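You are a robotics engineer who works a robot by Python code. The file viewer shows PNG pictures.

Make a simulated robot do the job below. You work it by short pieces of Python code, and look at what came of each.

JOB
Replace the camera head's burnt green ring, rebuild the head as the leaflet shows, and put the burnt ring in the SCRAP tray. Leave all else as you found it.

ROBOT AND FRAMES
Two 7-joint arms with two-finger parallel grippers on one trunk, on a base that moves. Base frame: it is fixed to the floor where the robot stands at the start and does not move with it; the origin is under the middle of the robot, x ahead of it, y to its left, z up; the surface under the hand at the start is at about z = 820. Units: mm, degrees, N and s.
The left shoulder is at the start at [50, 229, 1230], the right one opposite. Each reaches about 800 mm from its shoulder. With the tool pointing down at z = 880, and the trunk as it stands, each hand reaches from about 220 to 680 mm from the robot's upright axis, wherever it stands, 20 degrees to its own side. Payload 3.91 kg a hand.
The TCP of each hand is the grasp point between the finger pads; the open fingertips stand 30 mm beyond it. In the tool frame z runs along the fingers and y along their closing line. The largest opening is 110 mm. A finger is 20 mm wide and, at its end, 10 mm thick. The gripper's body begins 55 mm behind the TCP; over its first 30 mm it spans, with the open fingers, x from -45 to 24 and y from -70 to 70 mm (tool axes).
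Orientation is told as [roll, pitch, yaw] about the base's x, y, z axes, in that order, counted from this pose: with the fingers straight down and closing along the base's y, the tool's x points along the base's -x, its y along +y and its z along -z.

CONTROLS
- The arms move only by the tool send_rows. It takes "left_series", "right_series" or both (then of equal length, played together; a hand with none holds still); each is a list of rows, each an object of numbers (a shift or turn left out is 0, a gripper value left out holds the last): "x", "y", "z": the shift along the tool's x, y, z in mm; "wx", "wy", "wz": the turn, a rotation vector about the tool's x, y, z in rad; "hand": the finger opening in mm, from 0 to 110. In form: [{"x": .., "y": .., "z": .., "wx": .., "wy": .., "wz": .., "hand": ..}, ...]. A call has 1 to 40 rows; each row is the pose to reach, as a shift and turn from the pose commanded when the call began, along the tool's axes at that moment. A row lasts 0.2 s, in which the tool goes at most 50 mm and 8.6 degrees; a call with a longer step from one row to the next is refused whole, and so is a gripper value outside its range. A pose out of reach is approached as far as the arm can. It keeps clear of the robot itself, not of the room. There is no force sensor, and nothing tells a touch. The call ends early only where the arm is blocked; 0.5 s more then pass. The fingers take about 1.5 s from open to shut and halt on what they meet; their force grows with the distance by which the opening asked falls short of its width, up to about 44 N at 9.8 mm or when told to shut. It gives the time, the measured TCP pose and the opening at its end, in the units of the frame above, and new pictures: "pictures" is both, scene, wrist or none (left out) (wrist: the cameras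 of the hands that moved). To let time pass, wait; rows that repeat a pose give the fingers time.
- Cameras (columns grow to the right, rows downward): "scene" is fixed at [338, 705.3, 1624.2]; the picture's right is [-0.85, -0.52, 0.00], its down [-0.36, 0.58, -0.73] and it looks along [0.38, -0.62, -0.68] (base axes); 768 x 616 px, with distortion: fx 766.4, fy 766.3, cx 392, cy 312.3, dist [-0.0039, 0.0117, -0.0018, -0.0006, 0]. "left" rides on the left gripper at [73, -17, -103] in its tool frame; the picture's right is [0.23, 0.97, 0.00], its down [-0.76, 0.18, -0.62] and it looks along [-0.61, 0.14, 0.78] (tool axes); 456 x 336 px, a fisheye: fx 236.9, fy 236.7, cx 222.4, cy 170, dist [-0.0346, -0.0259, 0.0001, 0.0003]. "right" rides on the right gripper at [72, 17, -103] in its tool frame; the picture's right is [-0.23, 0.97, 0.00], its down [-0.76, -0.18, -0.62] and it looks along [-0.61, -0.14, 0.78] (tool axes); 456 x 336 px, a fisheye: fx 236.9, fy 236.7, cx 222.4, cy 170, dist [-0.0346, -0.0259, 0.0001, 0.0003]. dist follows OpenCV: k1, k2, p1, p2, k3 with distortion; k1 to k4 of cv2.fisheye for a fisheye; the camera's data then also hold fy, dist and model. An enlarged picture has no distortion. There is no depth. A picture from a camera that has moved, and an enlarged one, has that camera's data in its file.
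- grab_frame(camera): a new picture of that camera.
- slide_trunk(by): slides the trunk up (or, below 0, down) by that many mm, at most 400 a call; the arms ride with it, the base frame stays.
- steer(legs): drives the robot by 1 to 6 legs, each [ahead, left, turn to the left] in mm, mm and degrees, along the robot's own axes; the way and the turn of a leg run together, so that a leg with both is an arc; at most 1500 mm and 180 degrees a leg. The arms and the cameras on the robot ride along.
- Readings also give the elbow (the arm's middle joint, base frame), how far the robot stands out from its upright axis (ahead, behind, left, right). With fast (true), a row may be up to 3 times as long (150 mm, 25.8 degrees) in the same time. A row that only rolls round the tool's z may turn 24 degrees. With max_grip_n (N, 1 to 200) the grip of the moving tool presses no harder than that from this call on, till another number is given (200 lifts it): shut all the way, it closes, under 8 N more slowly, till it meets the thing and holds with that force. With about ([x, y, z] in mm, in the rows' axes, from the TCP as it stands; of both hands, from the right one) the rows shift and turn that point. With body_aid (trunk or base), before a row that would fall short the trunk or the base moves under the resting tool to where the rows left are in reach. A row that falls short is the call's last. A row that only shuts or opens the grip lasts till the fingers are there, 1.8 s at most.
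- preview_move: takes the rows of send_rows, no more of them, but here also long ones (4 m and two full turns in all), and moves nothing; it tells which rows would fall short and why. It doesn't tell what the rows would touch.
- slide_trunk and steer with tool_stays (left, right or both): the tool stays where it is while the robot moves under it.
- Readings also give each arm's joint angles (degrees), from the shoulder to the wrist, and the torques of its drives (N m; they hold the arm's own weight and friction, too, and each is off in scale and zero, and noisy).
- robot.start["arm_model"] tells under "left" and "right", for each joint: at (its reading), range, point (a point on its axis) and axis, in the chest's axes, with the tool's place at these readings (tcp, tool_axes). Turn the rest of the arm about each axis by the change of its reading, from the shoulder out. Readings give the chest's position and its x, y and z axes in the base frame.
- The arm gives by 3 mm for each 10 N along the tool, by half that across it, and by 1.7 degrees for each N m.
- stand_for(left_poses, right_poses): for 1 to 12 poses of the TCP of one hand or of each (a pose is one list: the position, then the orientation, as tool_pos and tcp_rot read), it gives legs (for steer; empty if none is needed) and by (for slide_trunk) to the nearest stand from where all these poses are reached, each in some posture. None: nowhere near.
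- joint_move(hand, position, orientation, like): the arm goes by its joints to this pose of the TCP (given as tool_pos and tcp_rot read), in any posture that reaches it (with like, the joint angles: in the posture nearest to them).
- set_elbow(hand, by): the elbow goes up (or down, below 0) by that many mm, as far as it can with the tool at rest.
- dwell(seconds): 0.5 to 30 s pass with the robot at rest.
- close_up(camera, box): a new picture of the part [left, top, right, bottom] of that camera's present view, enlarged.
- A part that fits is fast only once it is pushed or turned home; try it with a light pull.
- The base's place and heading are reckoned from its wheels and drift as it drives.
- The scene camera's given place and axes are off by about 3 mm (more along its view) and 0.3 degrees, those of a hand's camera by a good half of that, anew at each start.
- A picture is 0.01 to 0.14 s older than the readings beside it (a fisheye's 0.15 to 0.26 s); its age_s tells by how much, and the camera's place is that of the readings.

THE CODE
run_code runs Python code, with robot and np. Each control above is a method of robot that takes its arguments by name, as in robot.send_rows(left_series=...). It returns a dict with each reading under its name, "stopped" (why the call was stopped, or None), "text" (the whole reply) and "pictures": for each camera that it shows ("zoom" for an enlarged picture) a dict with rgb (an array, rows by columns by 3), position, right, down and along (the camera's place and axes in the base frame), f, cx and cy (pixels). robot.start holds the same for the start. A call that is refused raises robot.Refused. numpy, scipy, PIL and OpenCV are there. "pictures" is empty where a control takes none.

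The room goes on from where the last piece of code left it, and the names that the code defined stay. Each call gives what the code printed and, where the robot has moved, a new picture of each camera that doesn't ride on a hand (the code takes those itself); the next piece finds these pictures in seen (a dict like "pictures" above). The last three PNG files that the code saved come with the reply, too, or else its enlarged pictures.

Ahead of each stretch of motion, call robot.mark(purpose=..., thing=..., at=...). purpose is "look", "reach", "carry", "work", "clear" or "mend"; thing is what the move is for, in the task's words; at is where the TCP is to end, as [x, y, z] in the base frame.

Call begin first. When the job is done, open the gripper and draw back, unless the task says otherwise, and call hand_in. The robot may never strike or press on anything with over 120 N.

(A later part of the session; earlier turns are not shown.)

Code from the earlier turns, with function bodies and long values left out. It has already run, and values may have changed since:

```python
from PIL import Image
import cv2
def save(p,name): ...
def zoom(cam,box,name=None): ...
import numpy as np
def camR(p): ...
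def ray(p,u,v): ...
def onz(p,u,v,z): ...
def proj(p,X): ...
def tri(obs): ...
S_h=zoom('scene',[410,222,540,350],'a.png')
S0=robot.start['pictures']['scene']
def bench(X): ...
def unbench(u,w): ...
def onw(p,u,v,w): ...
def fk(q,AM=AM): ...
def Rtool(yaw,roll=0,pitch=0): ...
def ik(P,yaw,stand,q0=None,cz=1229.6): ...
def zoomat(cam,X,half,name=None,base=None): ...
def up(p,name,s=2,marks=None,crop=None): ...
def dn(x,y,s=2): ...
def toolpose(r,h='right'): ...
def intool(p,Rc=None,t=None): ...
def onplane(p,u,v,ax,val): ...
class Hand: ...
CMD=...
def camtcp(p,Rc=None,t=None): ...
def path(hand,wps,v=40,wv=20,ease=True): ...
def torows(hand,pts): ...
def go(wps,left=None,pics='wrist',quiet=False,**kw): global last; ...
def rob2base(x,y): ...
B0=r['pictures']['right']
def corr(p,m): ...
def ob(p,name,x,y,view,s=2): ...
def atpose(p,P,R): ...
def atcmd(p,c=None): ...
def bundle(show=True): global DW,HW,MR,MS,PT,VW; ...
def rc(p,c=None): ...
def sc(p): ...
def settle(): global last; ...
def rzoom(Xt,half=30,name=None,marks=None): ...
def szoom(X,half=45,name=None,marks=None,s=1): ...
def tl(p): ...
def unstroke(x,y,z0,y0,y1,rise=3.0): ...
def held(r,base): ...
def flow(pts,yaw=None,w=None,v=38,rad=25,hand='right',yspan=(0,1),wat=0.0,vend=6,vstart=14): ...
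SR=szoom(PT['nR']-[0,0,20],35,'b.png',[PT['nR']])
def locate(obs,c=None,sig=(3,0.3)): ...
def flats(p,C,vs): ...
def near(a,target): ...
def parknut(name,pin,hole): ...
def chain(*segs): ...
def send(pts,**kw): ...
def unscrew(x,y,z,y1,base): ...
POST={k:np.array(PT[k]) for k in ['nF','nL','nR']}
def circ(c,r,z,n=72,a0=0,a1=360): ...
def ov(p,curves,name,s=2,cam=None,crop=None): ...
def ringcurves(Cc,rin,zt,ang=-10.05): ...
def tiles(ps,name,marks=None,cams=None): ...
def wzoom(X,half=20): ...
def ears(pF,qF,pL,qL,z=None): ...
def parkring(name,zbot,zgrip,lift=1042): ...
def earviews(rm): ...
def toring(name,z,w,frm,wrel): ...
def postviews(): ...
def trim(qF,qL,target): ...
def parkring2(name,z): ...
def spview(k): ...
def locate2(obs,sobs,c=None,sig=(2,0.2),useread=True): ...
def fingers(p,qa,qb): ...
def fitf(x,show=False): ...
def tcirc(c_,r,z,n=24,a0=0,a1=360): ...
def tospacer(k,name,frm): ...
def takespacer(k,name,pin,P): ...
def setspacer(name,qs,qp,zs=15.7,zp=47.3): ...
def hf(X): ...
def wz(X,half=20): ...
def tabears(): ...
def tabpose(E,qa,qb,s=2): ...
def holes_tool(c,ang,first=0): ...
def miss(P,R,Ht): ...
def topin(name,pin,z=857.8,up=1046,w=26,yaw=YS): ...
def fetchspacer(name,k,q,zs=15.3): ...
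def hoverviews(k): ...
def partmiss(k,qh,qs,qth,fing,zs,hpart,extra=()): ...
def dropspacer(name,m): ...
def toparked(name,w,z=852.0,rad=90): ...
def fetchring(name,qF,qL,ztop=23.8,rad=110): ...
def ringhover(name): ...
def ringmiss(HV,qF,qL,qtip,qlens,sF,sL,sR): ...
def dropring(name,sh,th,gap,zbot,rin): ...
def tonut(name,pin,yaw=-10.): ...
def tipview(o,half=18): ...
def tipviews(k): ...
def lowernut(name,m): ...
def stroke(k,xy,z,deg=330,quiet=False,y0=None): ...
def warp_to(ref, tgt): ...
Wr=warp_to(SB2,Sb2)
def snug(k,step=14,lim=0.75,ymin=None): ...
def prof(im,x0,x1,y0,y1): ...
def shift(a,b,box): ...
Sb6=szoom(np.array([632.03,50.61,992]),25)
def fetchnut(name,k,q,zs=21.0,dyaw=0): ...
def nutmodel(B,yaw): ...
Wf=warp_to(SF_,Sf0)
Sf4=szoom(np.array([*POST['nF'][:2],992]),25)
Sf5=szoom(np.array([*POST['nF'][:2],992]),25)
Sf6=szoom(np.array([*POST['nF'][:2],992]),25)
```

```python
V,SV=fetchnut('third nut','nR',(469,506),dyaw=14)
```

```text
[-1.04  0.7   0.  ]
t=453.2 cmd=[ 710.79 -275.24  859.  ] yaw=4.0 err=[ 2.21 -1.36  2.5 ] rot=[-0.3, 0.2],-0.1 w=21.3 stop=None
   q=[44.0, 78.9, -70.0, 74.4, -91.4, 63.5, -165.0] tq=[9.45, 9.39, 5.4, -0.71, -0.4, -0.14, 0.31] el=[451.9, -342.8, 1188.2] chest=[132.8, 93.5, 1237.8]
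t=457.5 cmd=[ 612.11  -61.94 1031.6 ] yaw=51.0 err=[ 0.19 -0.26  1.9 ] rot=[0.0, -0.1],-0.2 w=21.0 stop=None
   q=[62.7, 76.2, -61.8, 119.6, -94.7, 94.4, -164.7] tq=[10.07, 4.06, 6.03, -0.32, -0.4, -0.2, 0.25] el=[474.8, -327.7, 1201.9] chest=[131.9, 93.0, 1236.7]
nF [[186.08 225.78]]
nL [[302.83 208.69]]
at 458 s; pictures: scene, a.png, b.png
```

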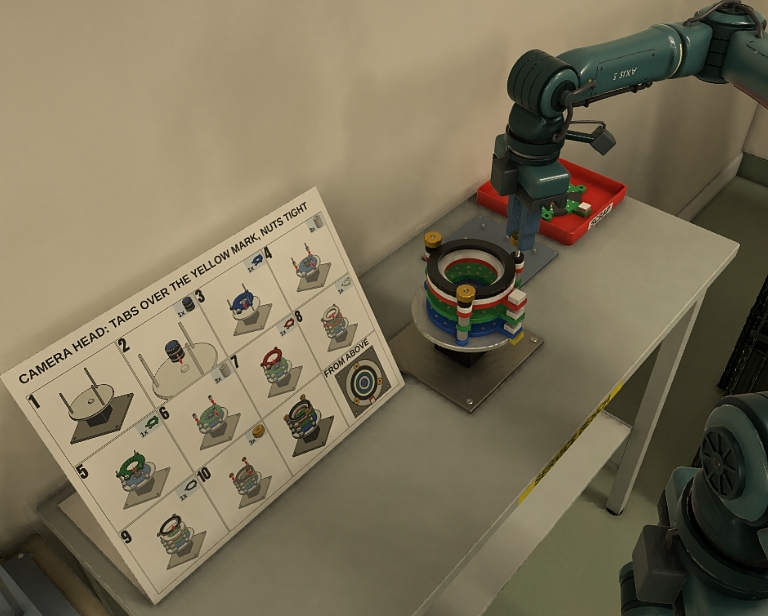

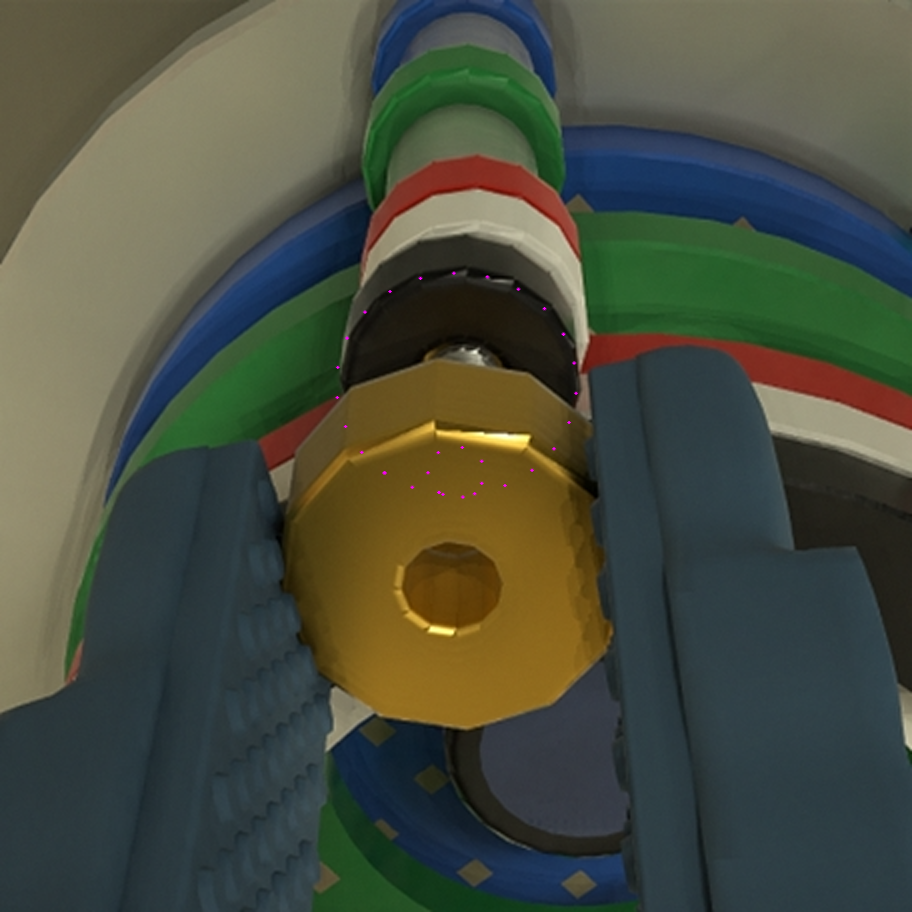

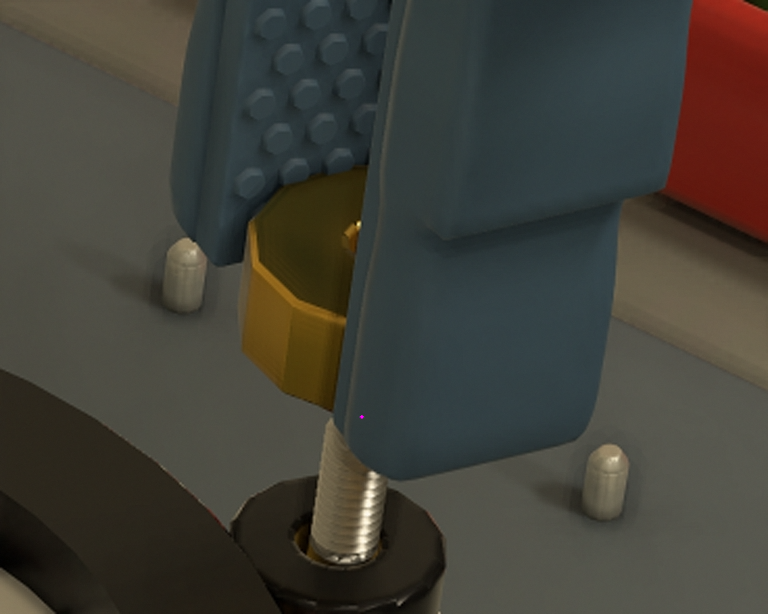

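```python
m,sp=partmiss('nR',(451,588),(385,241),(464,343),None,21.5,14)
B=POST['nR']-m
ov(SV,nutmodel(B,51)+[circ(POST['nR'],3,979.8,24),circ(B,3.6,B[2]+14,16)],'b.png',s=1,cam=sc(SV))
u,v=proj(rc(B0),POST['nF'])[0]; print(u,v)
T1=tipview('nF'); up(T1,'a.png',marks=proj(rc(T1),POST['nF'])); print(proj(rc(T1),POST['nF'])*2+.5)
```

```text
[0.0, 0.7, 0.0, 0.2, 0.0, 0.0]
hand [ 0.53 -0.37  1.25] part [ 0.42 -0.21 21.3 ] post minus part bottom [-0.43  0.83 -4.21]
186.07888045623358 225.77737526710123
[[465.84 458.36]]
at 458 s; pictures: b.png, a.png
```

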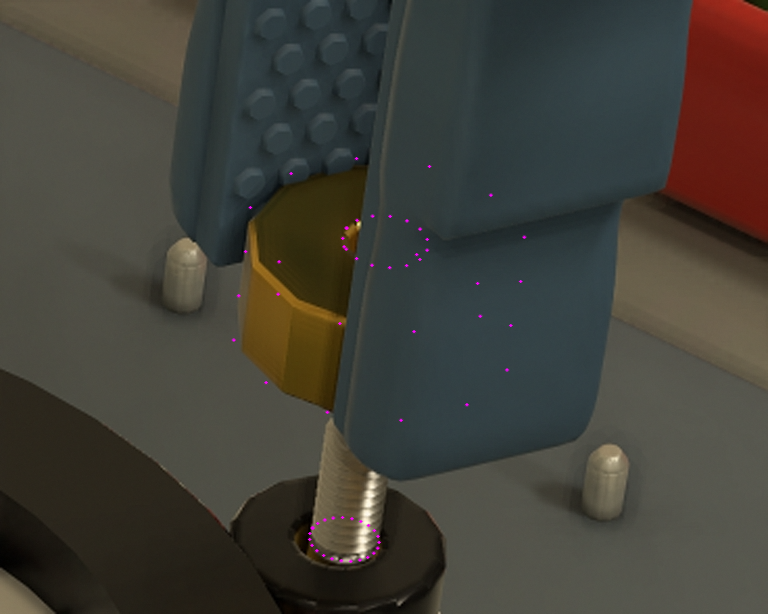

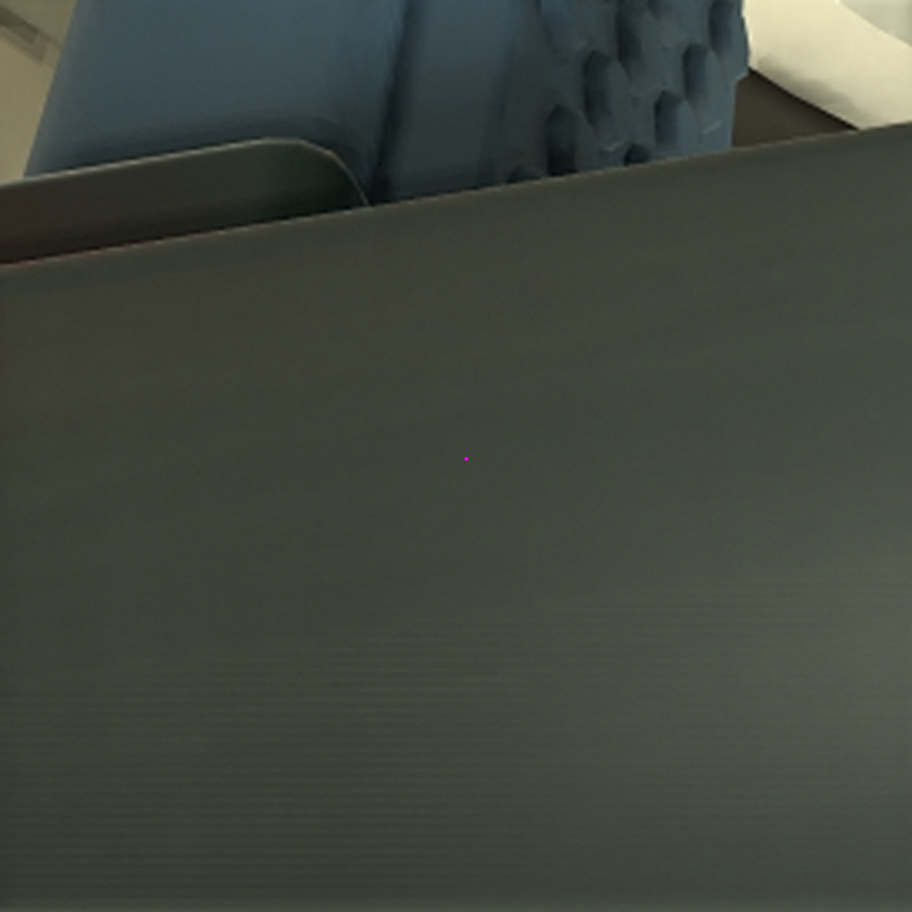

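```python
lowernut('third nut',np.array([-0.4,0.8,-4.2]))
A0=rzoom([0,0,22],45,'a.png')
Sr0=szoom(np.array([*POST['nR'][:2],992]),25)
Wn=warp_to(SR,Sr0)
Image.fromarray(np.hstack([Wn[100:600,150:620],Sr0['rgb'][100:600,150:620]])).save('b.png')
```

```text
t=459.5 cmd=[ 611.71  -61.14 1016.6 ] yaw=51.0 err=[ 0.49 -1.06  3.4 ] rot=[-0.4, 0.0],-0.2 w=21.0 stop=None
   q=[61.1, 75.9, -62.7, 119.5, -96.8, 92.7, -164.4] tq=[7.85, 2.79, 4.19, 0.13, 0.1, -0.64, 0.24] el=[473.5, -329.0, 1197.6] chest=[131.0, 93.0, 1235.3]
[612.3, -62.2, 1020.0] [8.16, 2.99, 4.01, 0.2, -0.11, -0.61, 0.28]
at 460 s; pictures: scene, a.png, b.png
```

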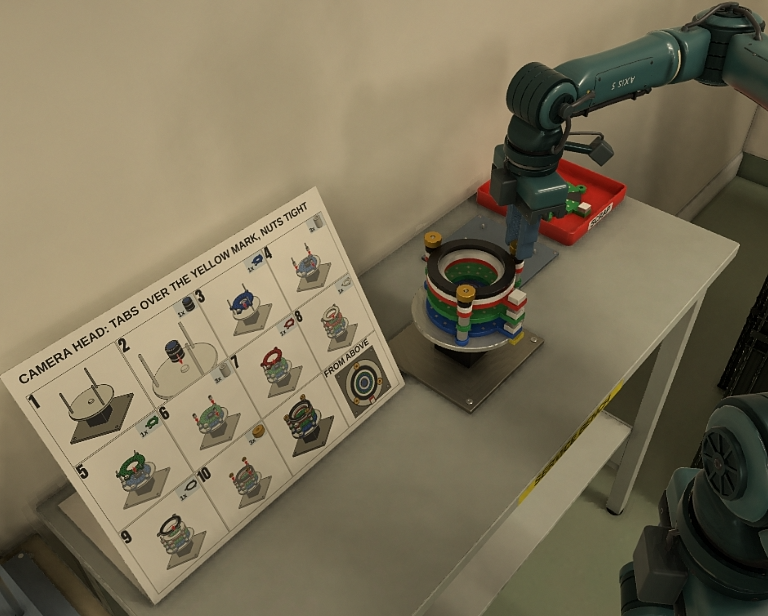

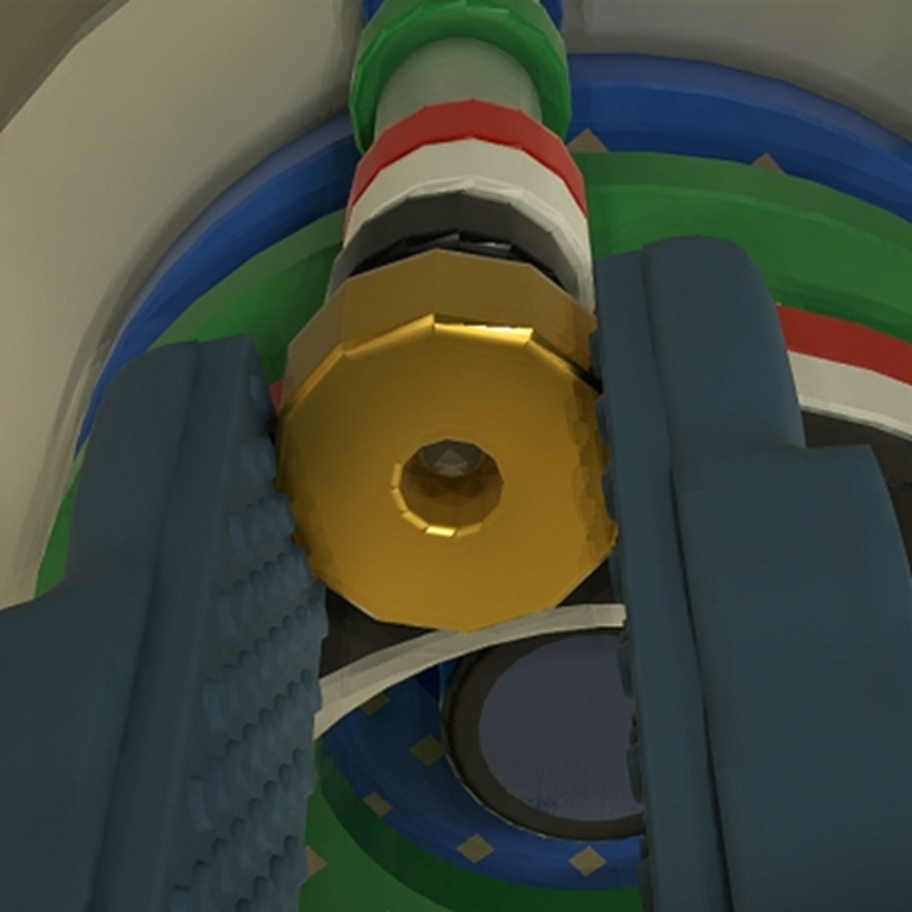

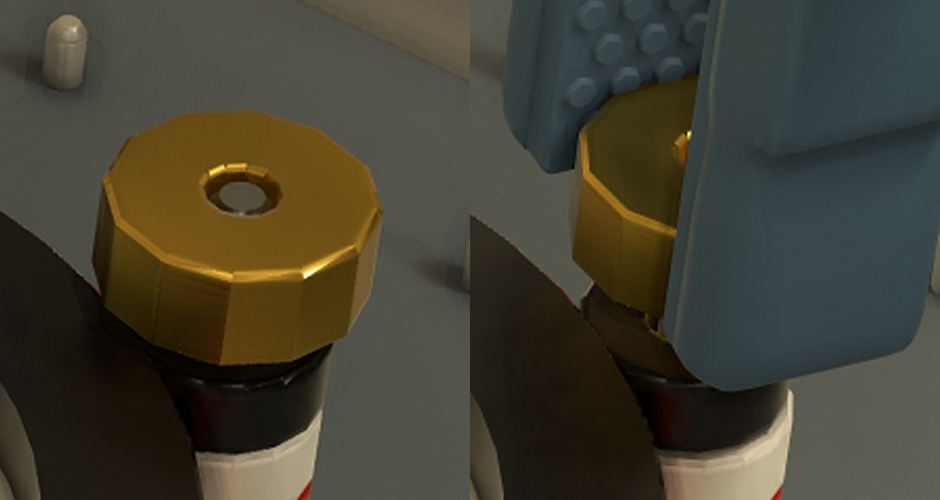

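```python
robot.mark(purpose='work',thing='third nut',at=[611.9,-61.8,1015.8])
go([dict(P=[611.9,-61.8,1015.8],yaw=-279,wv=22.5)],pics='none')
A1=rzoom([0,0,22],45,'a.png')
Sr1=szoom(np.array([*POST['nR'][:2],992]),25)
Image.fromarray(np.hstack([Wn[100:600,150:620],Sr1['rgb'][100:600,150:620]])).save('b.png')
for z in (993.5,994.5,995.5,996.5): print(z,proj(sc(Sr1),[*POST['nR'][:2],z]))
```

```text
t=463.4 cmd=[ 611.9  -61.8 1015.8] yaw=-279.0 err=[ 1.2 -0.7  3.5] rot=[-0.1, 0.0],0.2 w=21.0 stop=None
   q=[55.3, 75.3, -56.2, 119.4, -97.3, 93.8, 164.6] tq=[8.5, 4.46, 4.88, -0.53, -0.66, -0.04, 0.34] el=[473.7, -328.1, 1193.1] chest=[131.4, 93.2, 1235.5]
993.5 [[391.78 291.87]]
994.5 [[393.09 282.72]]
995.5 [[394.4  273.56]]
996.5 [[395.72 264.39]]
at 463 s; pictures: scene, a.png, b.png
```

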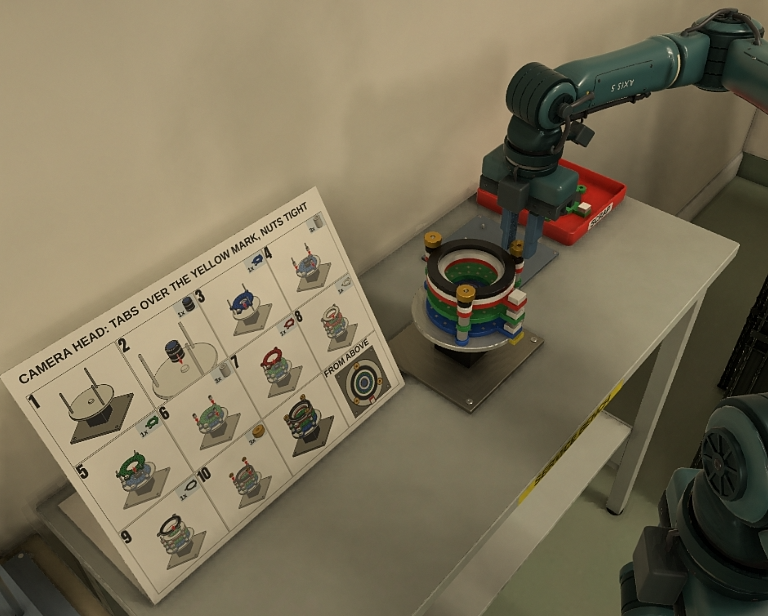

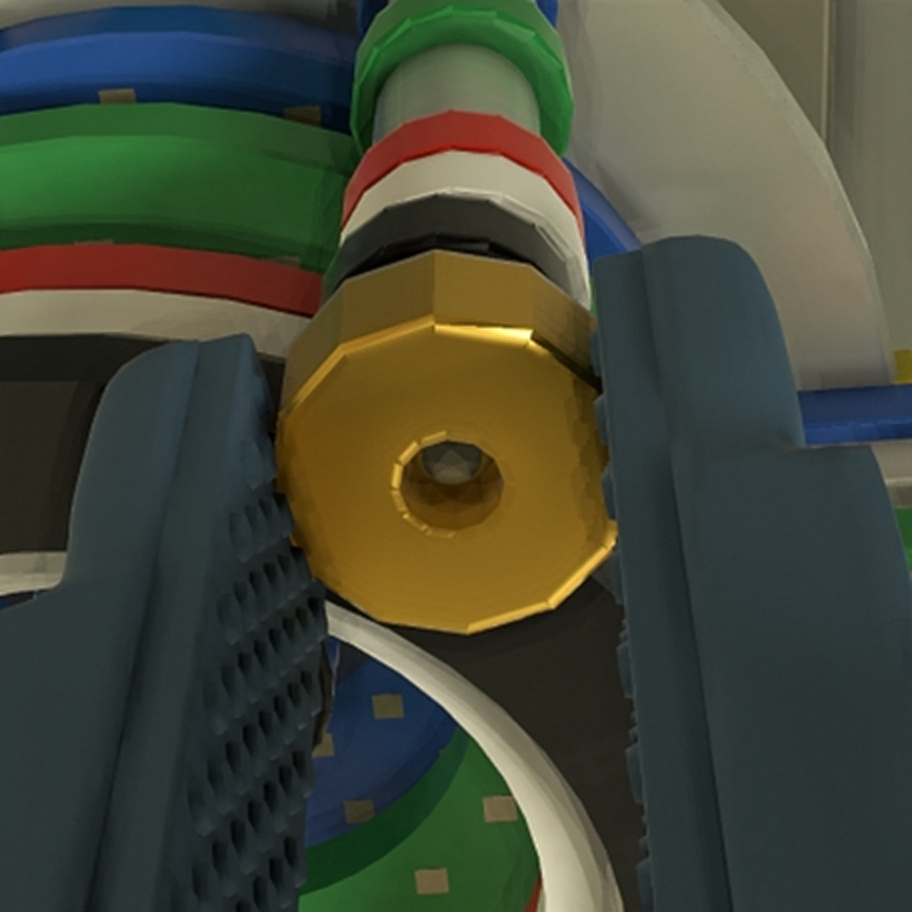

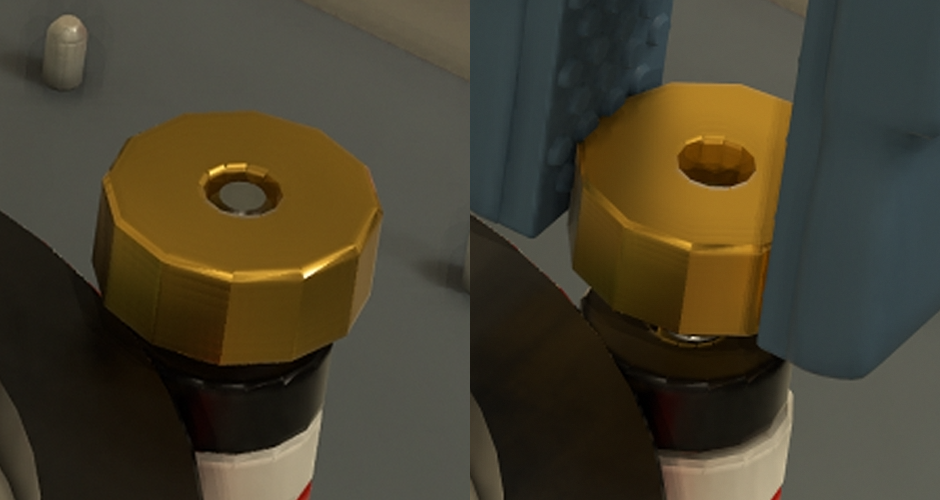

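```python
robot.mark(purpose='work',thing='third nut',at=[611.9,-61.8,1013.4])
for z in (1015.7,1015.0,1014.3):
    r=stroke('nR',(611.9,-61.8),z)
    if r['stopped'] or r['right_joint torques'][6]>0.55: break
A3=rzoom([0,0,22],45,'a.png')
Sr3=szoom(np.array([*POST['nR'][:2],992]),25)
Image.fromarray(np.hstack([Wn[100:600,150:620],Sr3['rgb'][100:600,150:620]])).save('b.png')
```

```text
t=470.9 cmd=[ 611.9   -61.8  1014.78] yaw=-279.0 err=[ 1.2  -0.4   1.52] rot=[0.1, 0.1],0.0 w=22.5 stop=None
   q=[56.3, 75.4, -57.3, 119.4, -97.0, 94.0, 165.0] tq=[9.78, 4.02, 6.01, 0.91, 0.3, 0.02, 0.32] el=[474.8, -329.8, 1190.0] chest=[133.8, 92.5, 1231.5]
t=478.2 cmd=[ 611.9   -61.8  1014.08] yaw=-279.0 err=[ 1.5  -0.3   2.82] rot=[0.0, 0.0],0.0 w=22.5 stop=None
   q=[55.7, 75.4, -57.6, 119.4, -97.6, 93.1, 165.0] tq=[10.09, 5.25, 6.49, 0.68, -0.15, 0.22, 0.35] el=[468.7, -326.5, 1189.8] chest=[132.0, 93.3, 1235.3]
t=485.6 cmd=[ 611.9   -61.8  1013.38] yaw=-279.0 err=[ 1.5  -0.3   3.62] rot=[0.0, 0.0],-0.3 w=21.4 stop=None
   q=[55.8, 75.3, -57.2, 119.4, -97.4, 93.6, 165.4] tq=[8.9, 4.28, 5.42, 1.32, 0.29, -0.1, 0.34] el=[473.2, -329.6, 1190.2] chest=[133.2, 92.4, 1232.4]
at 486 s; pictures: scene, a.png, b.png
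```

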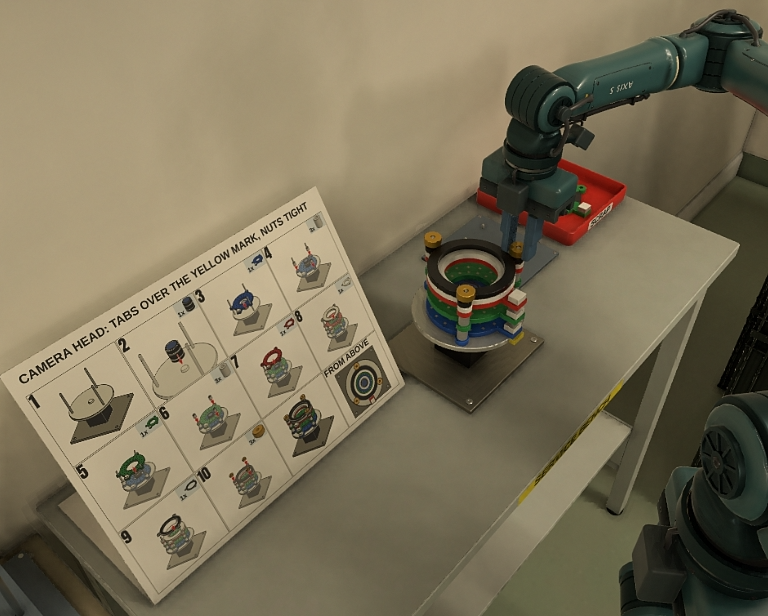

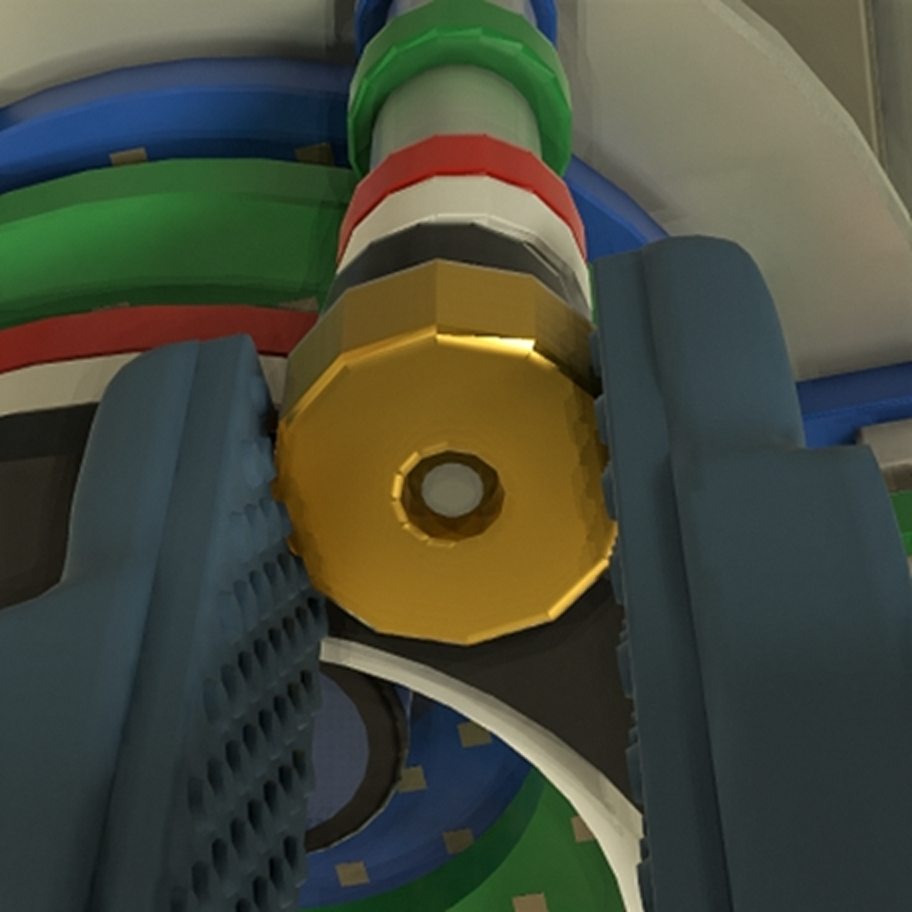

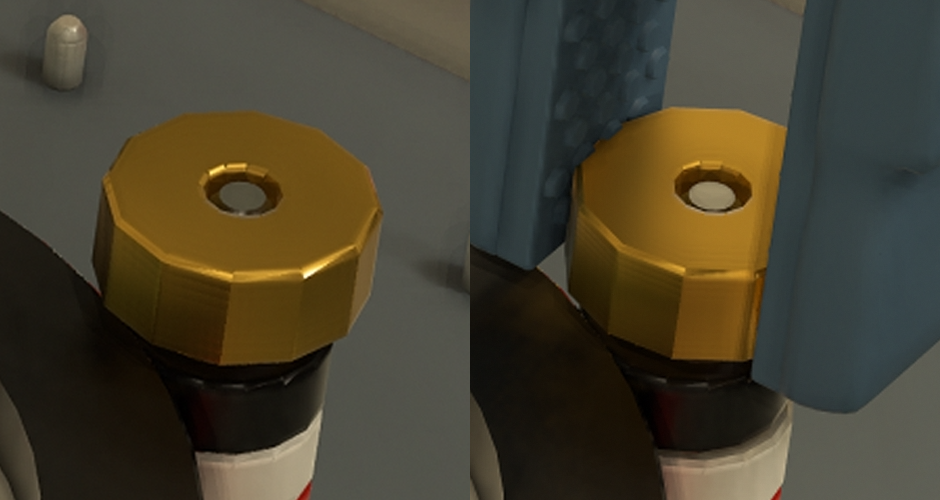

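```python
robot.mark(purpose='work',thing='third nut',at=[611.9,-61.8,1013.1])
r=stroke('nR',(611.9,-61.8),1013.7,deg=165,y0=-9)
if r['right_joint torques'][6]<0.78:
    snug('nR',step=15,lim=0.78)
A4=rzoom([0,0,22],45,'a.png')
Sr4=szoom(np.array([*POST['nR'][:2],992]),25)
Image.fromarray(np.hstack([Wn[100:600,150:620],Sr4['rgb'][100:600,150:620]])).save('b.png')
```

```text
t=491.1 cmd=[ 611.9   -61.8  1013.24] yaw=-174.0 err=[ 1.4  -0.3   3.76] rot=[0.0, 0.2],0.6 w=21.4 stop=None
   q=[57.3, 75.7, -58.9, 119.6, -97.3, 93.0, 59.6] tq=[8.63, 4.35, 4.93, 0.16, -0.11, 0.3, 0.7] el=[476.2, -329.7, 1193.6] chest=[132.0, 93.7, 1232.7]
491.6 -189.0 1.0 21.3 [8.21, 4.07, 4.84, 0.81, 0.27, -0.19, 0.74] None
492.1 -204.0 1.0 21.3 [10.08, 4.24, 6.02, -0.43, -0.2, -0.09, 0.81] None
at 492 s; pictures: scene, a.png, b.png
```

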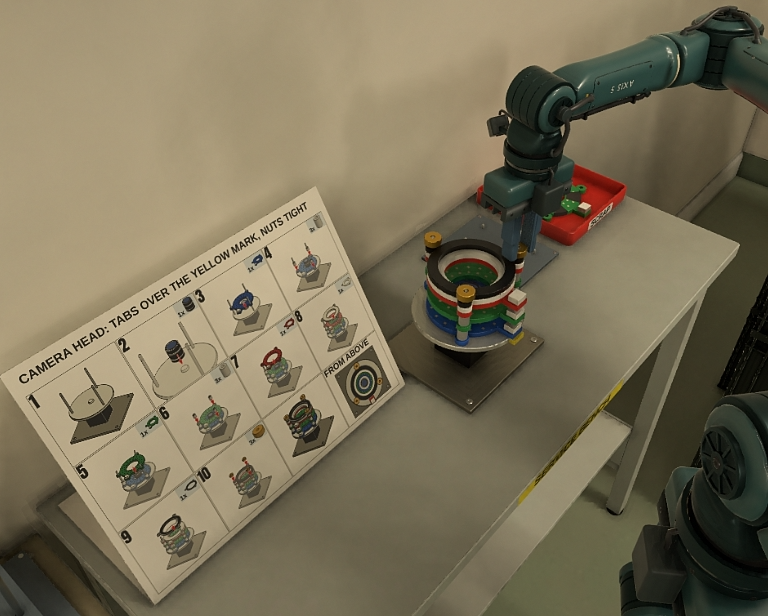

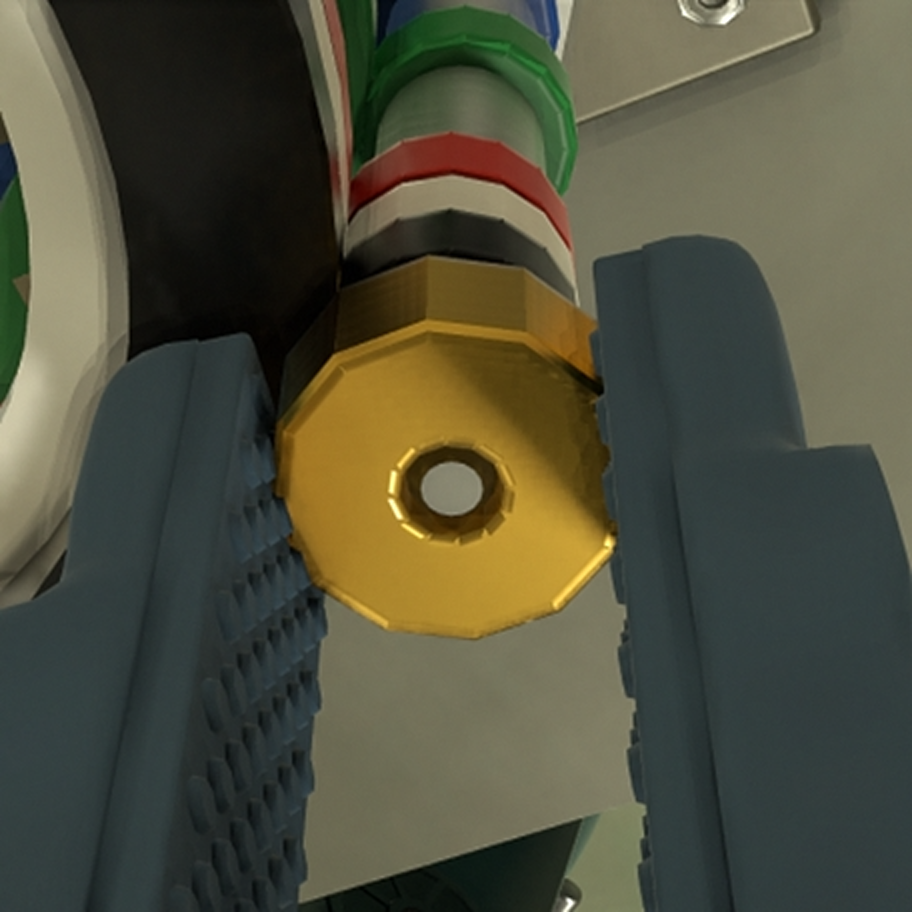

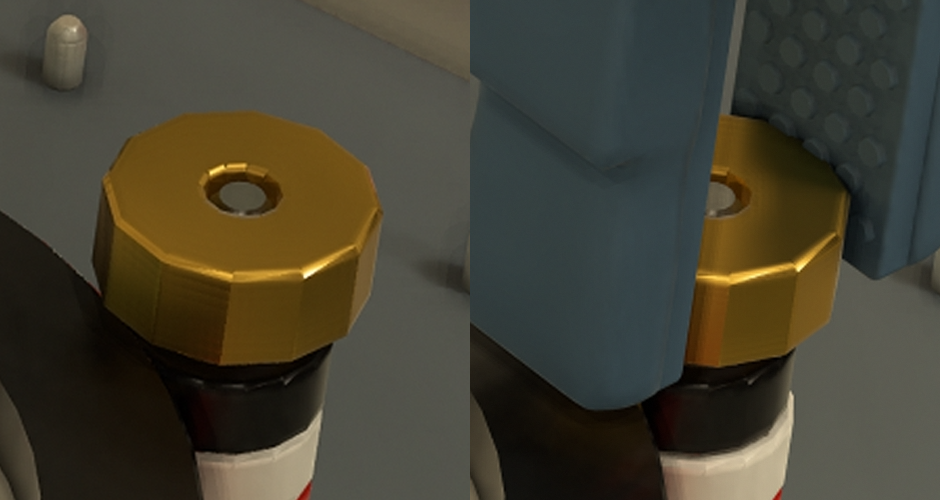

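```python
Sb7=szoom(np.array([632.03,50.61,992]),25); Sf7=szoom(np.array([*POST['nF'][:2],992]),25)
print('nL',shift(Wr,Sb7['rgb'],(335,262,430,283)),shift(Wr,Sb7['rgb'],(362,282,402,318)), 'vs after release',shift(Sb6['rgb'],Sb7['rgb'],(300,370,470,420)))
print('nF',shift(Wf,Sf7['rgb'],(340,252,425,275)),shift(Wf,Sf7['rgb'],(360,274,407,305)),'vs after release',shift(Sf6['rgb'],Sf7['rgb'],(300,350,470,400)))
Image.fromarray(np.hstack([Wr[100:600,150:620],Sb7['rgb'][100:600,150:620]])).save('a.png')
Image.fromarray(np.hstack([Wf[100:600,150:620],Sf7['rgb'][100:600,150:620]])).save('b.png')
print(robot.start['right_tool_pos'],robot.start['right_tcp_rot'])
```

```text
nL (np.float64(3.55), np.float64(2.41), 0.781) (np.float64(0.81), np.float64(0.17), 0.982) vs after release (np.float64(0.68), np.float64(-0.96), 0.985)
nF (np.float64(-2.68), np.float64(0.38), 0.74) (np.float64(0.32), np.float64(-0.23), 0.979) vs after release (np.float64(-9.51), np.float64(-1.44), 0.821)
[392.3, -137.7, 1155.9] [0.1, 0.1, 0.0]
at 492 s; pictures: a.png, b.png
```

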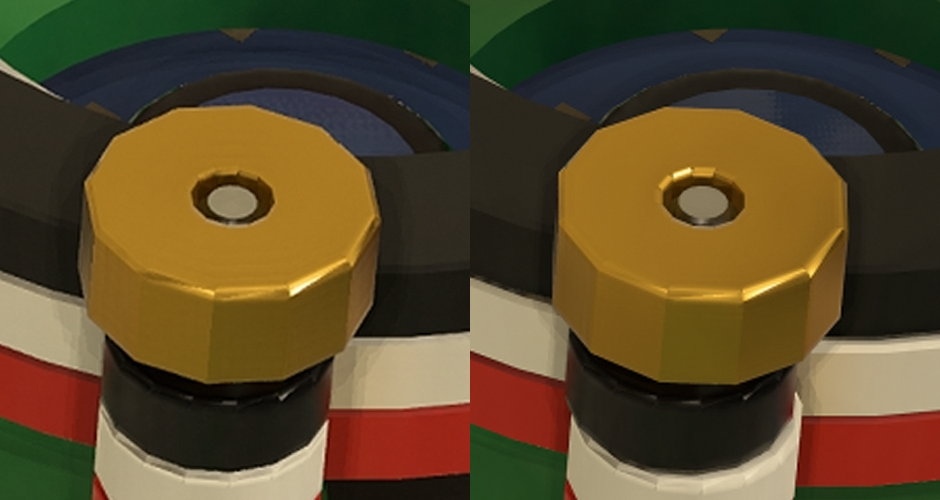

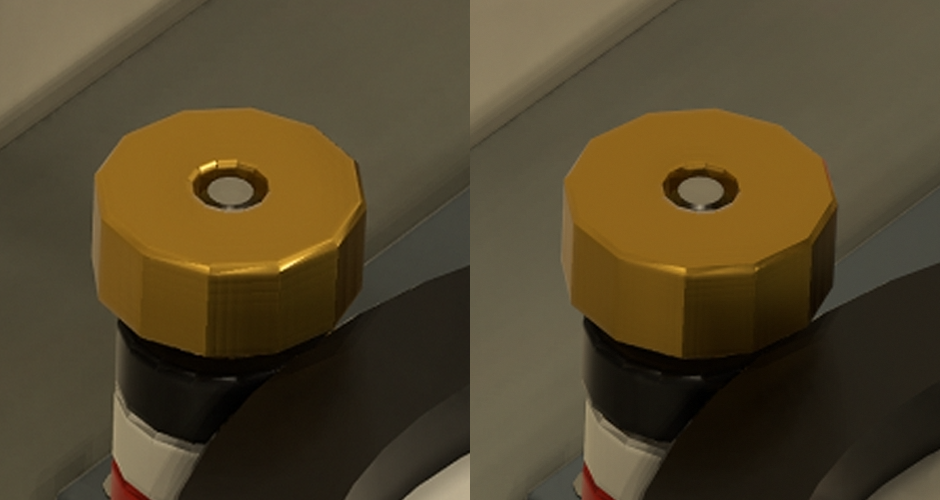

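```python
P0=CMD['right']['P'].copy()
robot.mark(purpose='clear',thing='camera head',at=[500,-150,1130])
pts=path('right',[dict(w=33,n=1)])
c0=dict(CMD['right']); CMD['right']=dict(P=pts[-1][0],yaw=pts[-1][1],w=33)
pts+=chain(dict(pts=[[P0[0],P0[1],1040]],vstart=8,vend=18,v=30),dict(pts=[[P0[0],P0[1],1085],[500,-150,1130]],w=110,rad=40,vstart=24,vend=8))
CMD['right']=c0
send(pts); settle()
Sh1=szoom(np.array([654.55,-11.43,930]),75,'a.png')
Wh=warp_to(S_h,Sh1); Image.fromarray(Wh).save('b.png')
St=szoom(np.array([700,-420,830]),90,'c.png')
```

```text
t=495.0 cmd=[ 500. -150. 1130.] yaw=-204.0 err=[ 0.7 -0.4 -0.6] rot=[0.0, 0.1],-0.1 w=109.3 stop=None
   q=[69.1, 107.9, -50.7, 139.2, -71.2, 97.6, 83.4] tq=[3.86, 2.4, 4.52, -2.67, -0.44, -0.05, 0.32] el=[333.4, -397.0, 1275.4] chest=[132.7, 93.2, 1233.8]
at 496 s; pictures: scene, a.png, b.png, c.png
```

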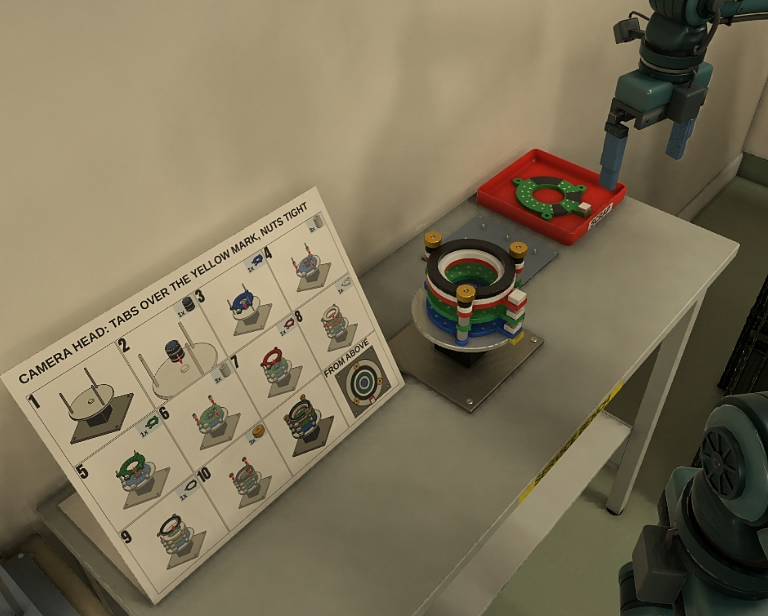

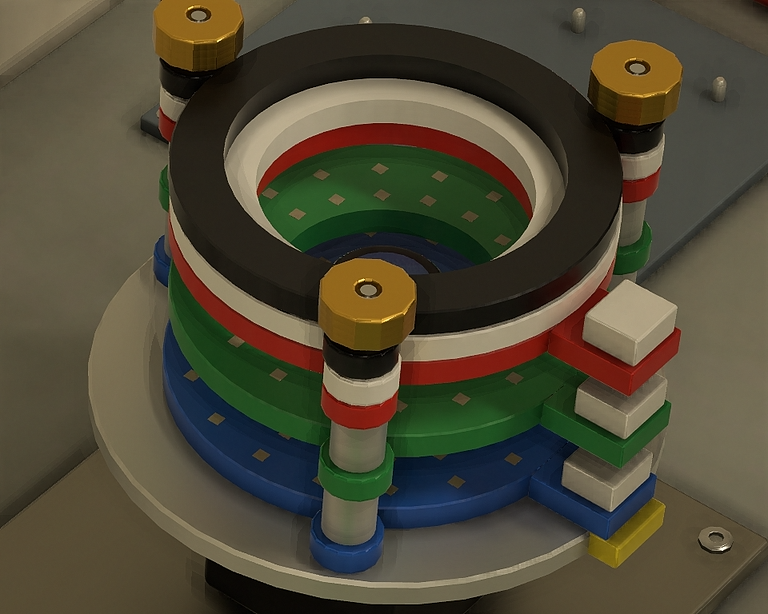

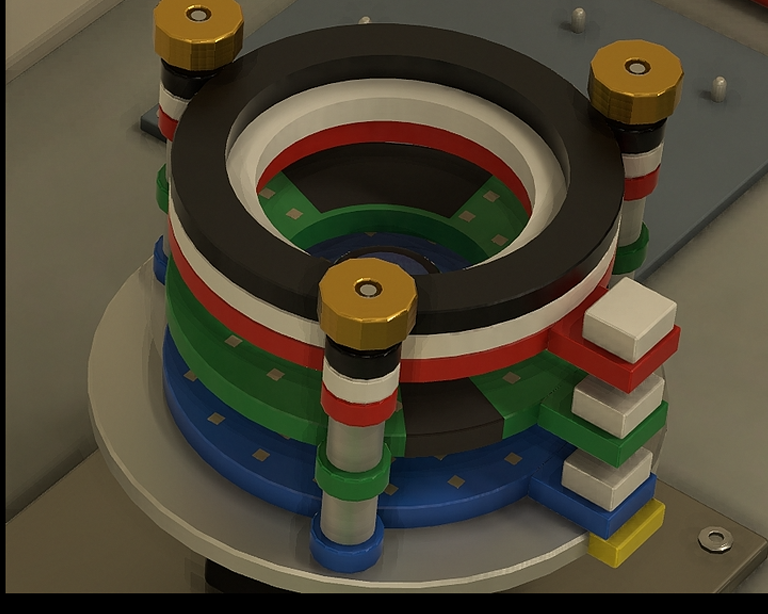

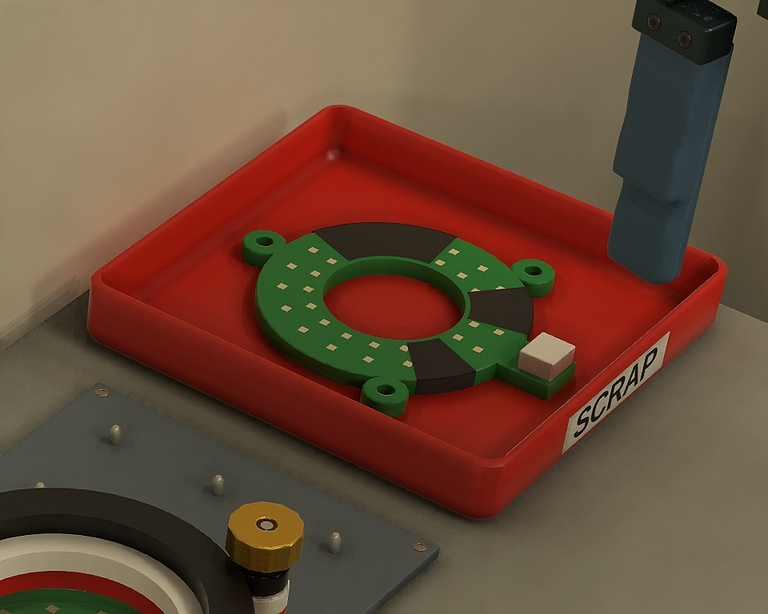

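```python
p=zoom('scene',[130,180,410,420]); Image.fromarray(p['rgb']).save('a.png')
p=zoom('scene',[0,340,330,610]); Image.fromarray(p['rgb']).save('b.png')
now=robot.grab_frame(camera='scene')['pictures']['scene']
Image.fromarray(np.hstack([S0['rgb'],now['rgb']])).save('c.png')
Sr7=szoom(np.array([*POST['nR'][:2],992]),25)
print('nR',shift(Wn,Sr7['rgb'],(345,256,440,280)),shift(Wn,Sr7['rgb'],(370,279,415,312)))
```

```text
nR (np.float64(-2.3), np.float64(0.68), 0.719) (np.float64(-0.75), np.float64(-0.1), 0.97)
at 496 s; pictures: a.png, b.png, c.png
```

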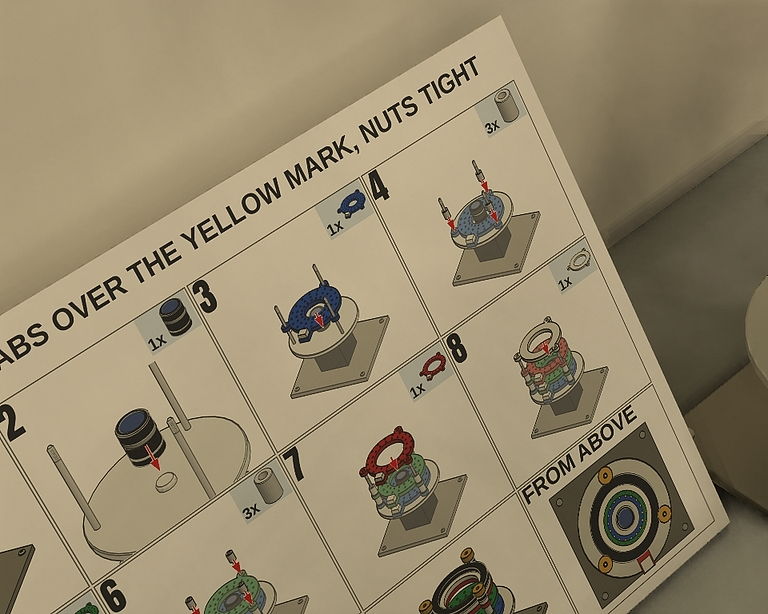

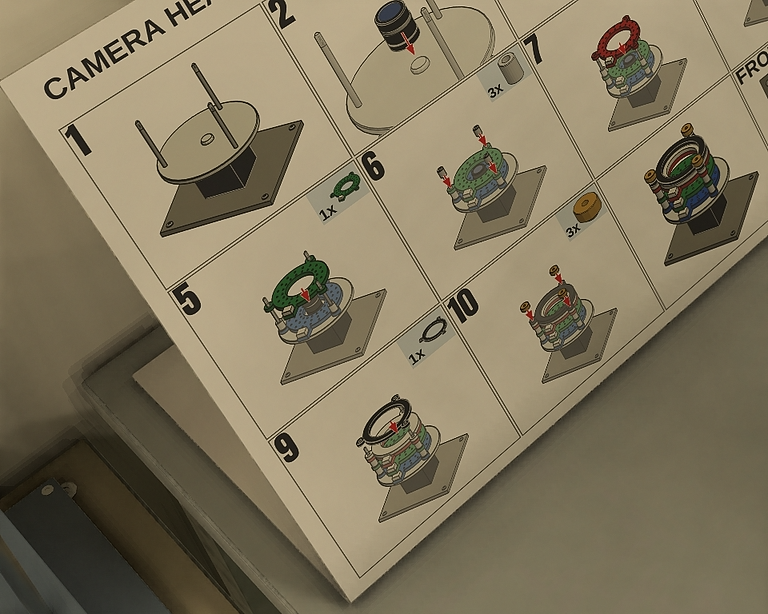

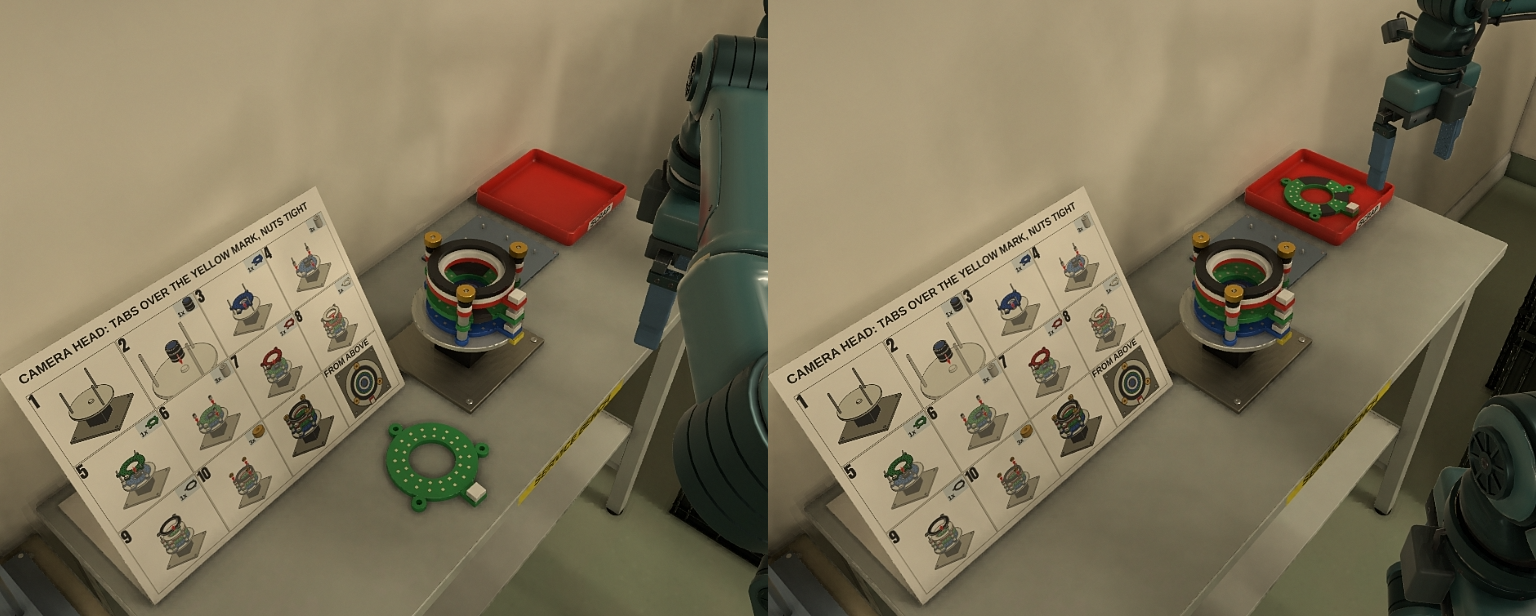

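Request:
hand_in()

```text
Handed in.
```

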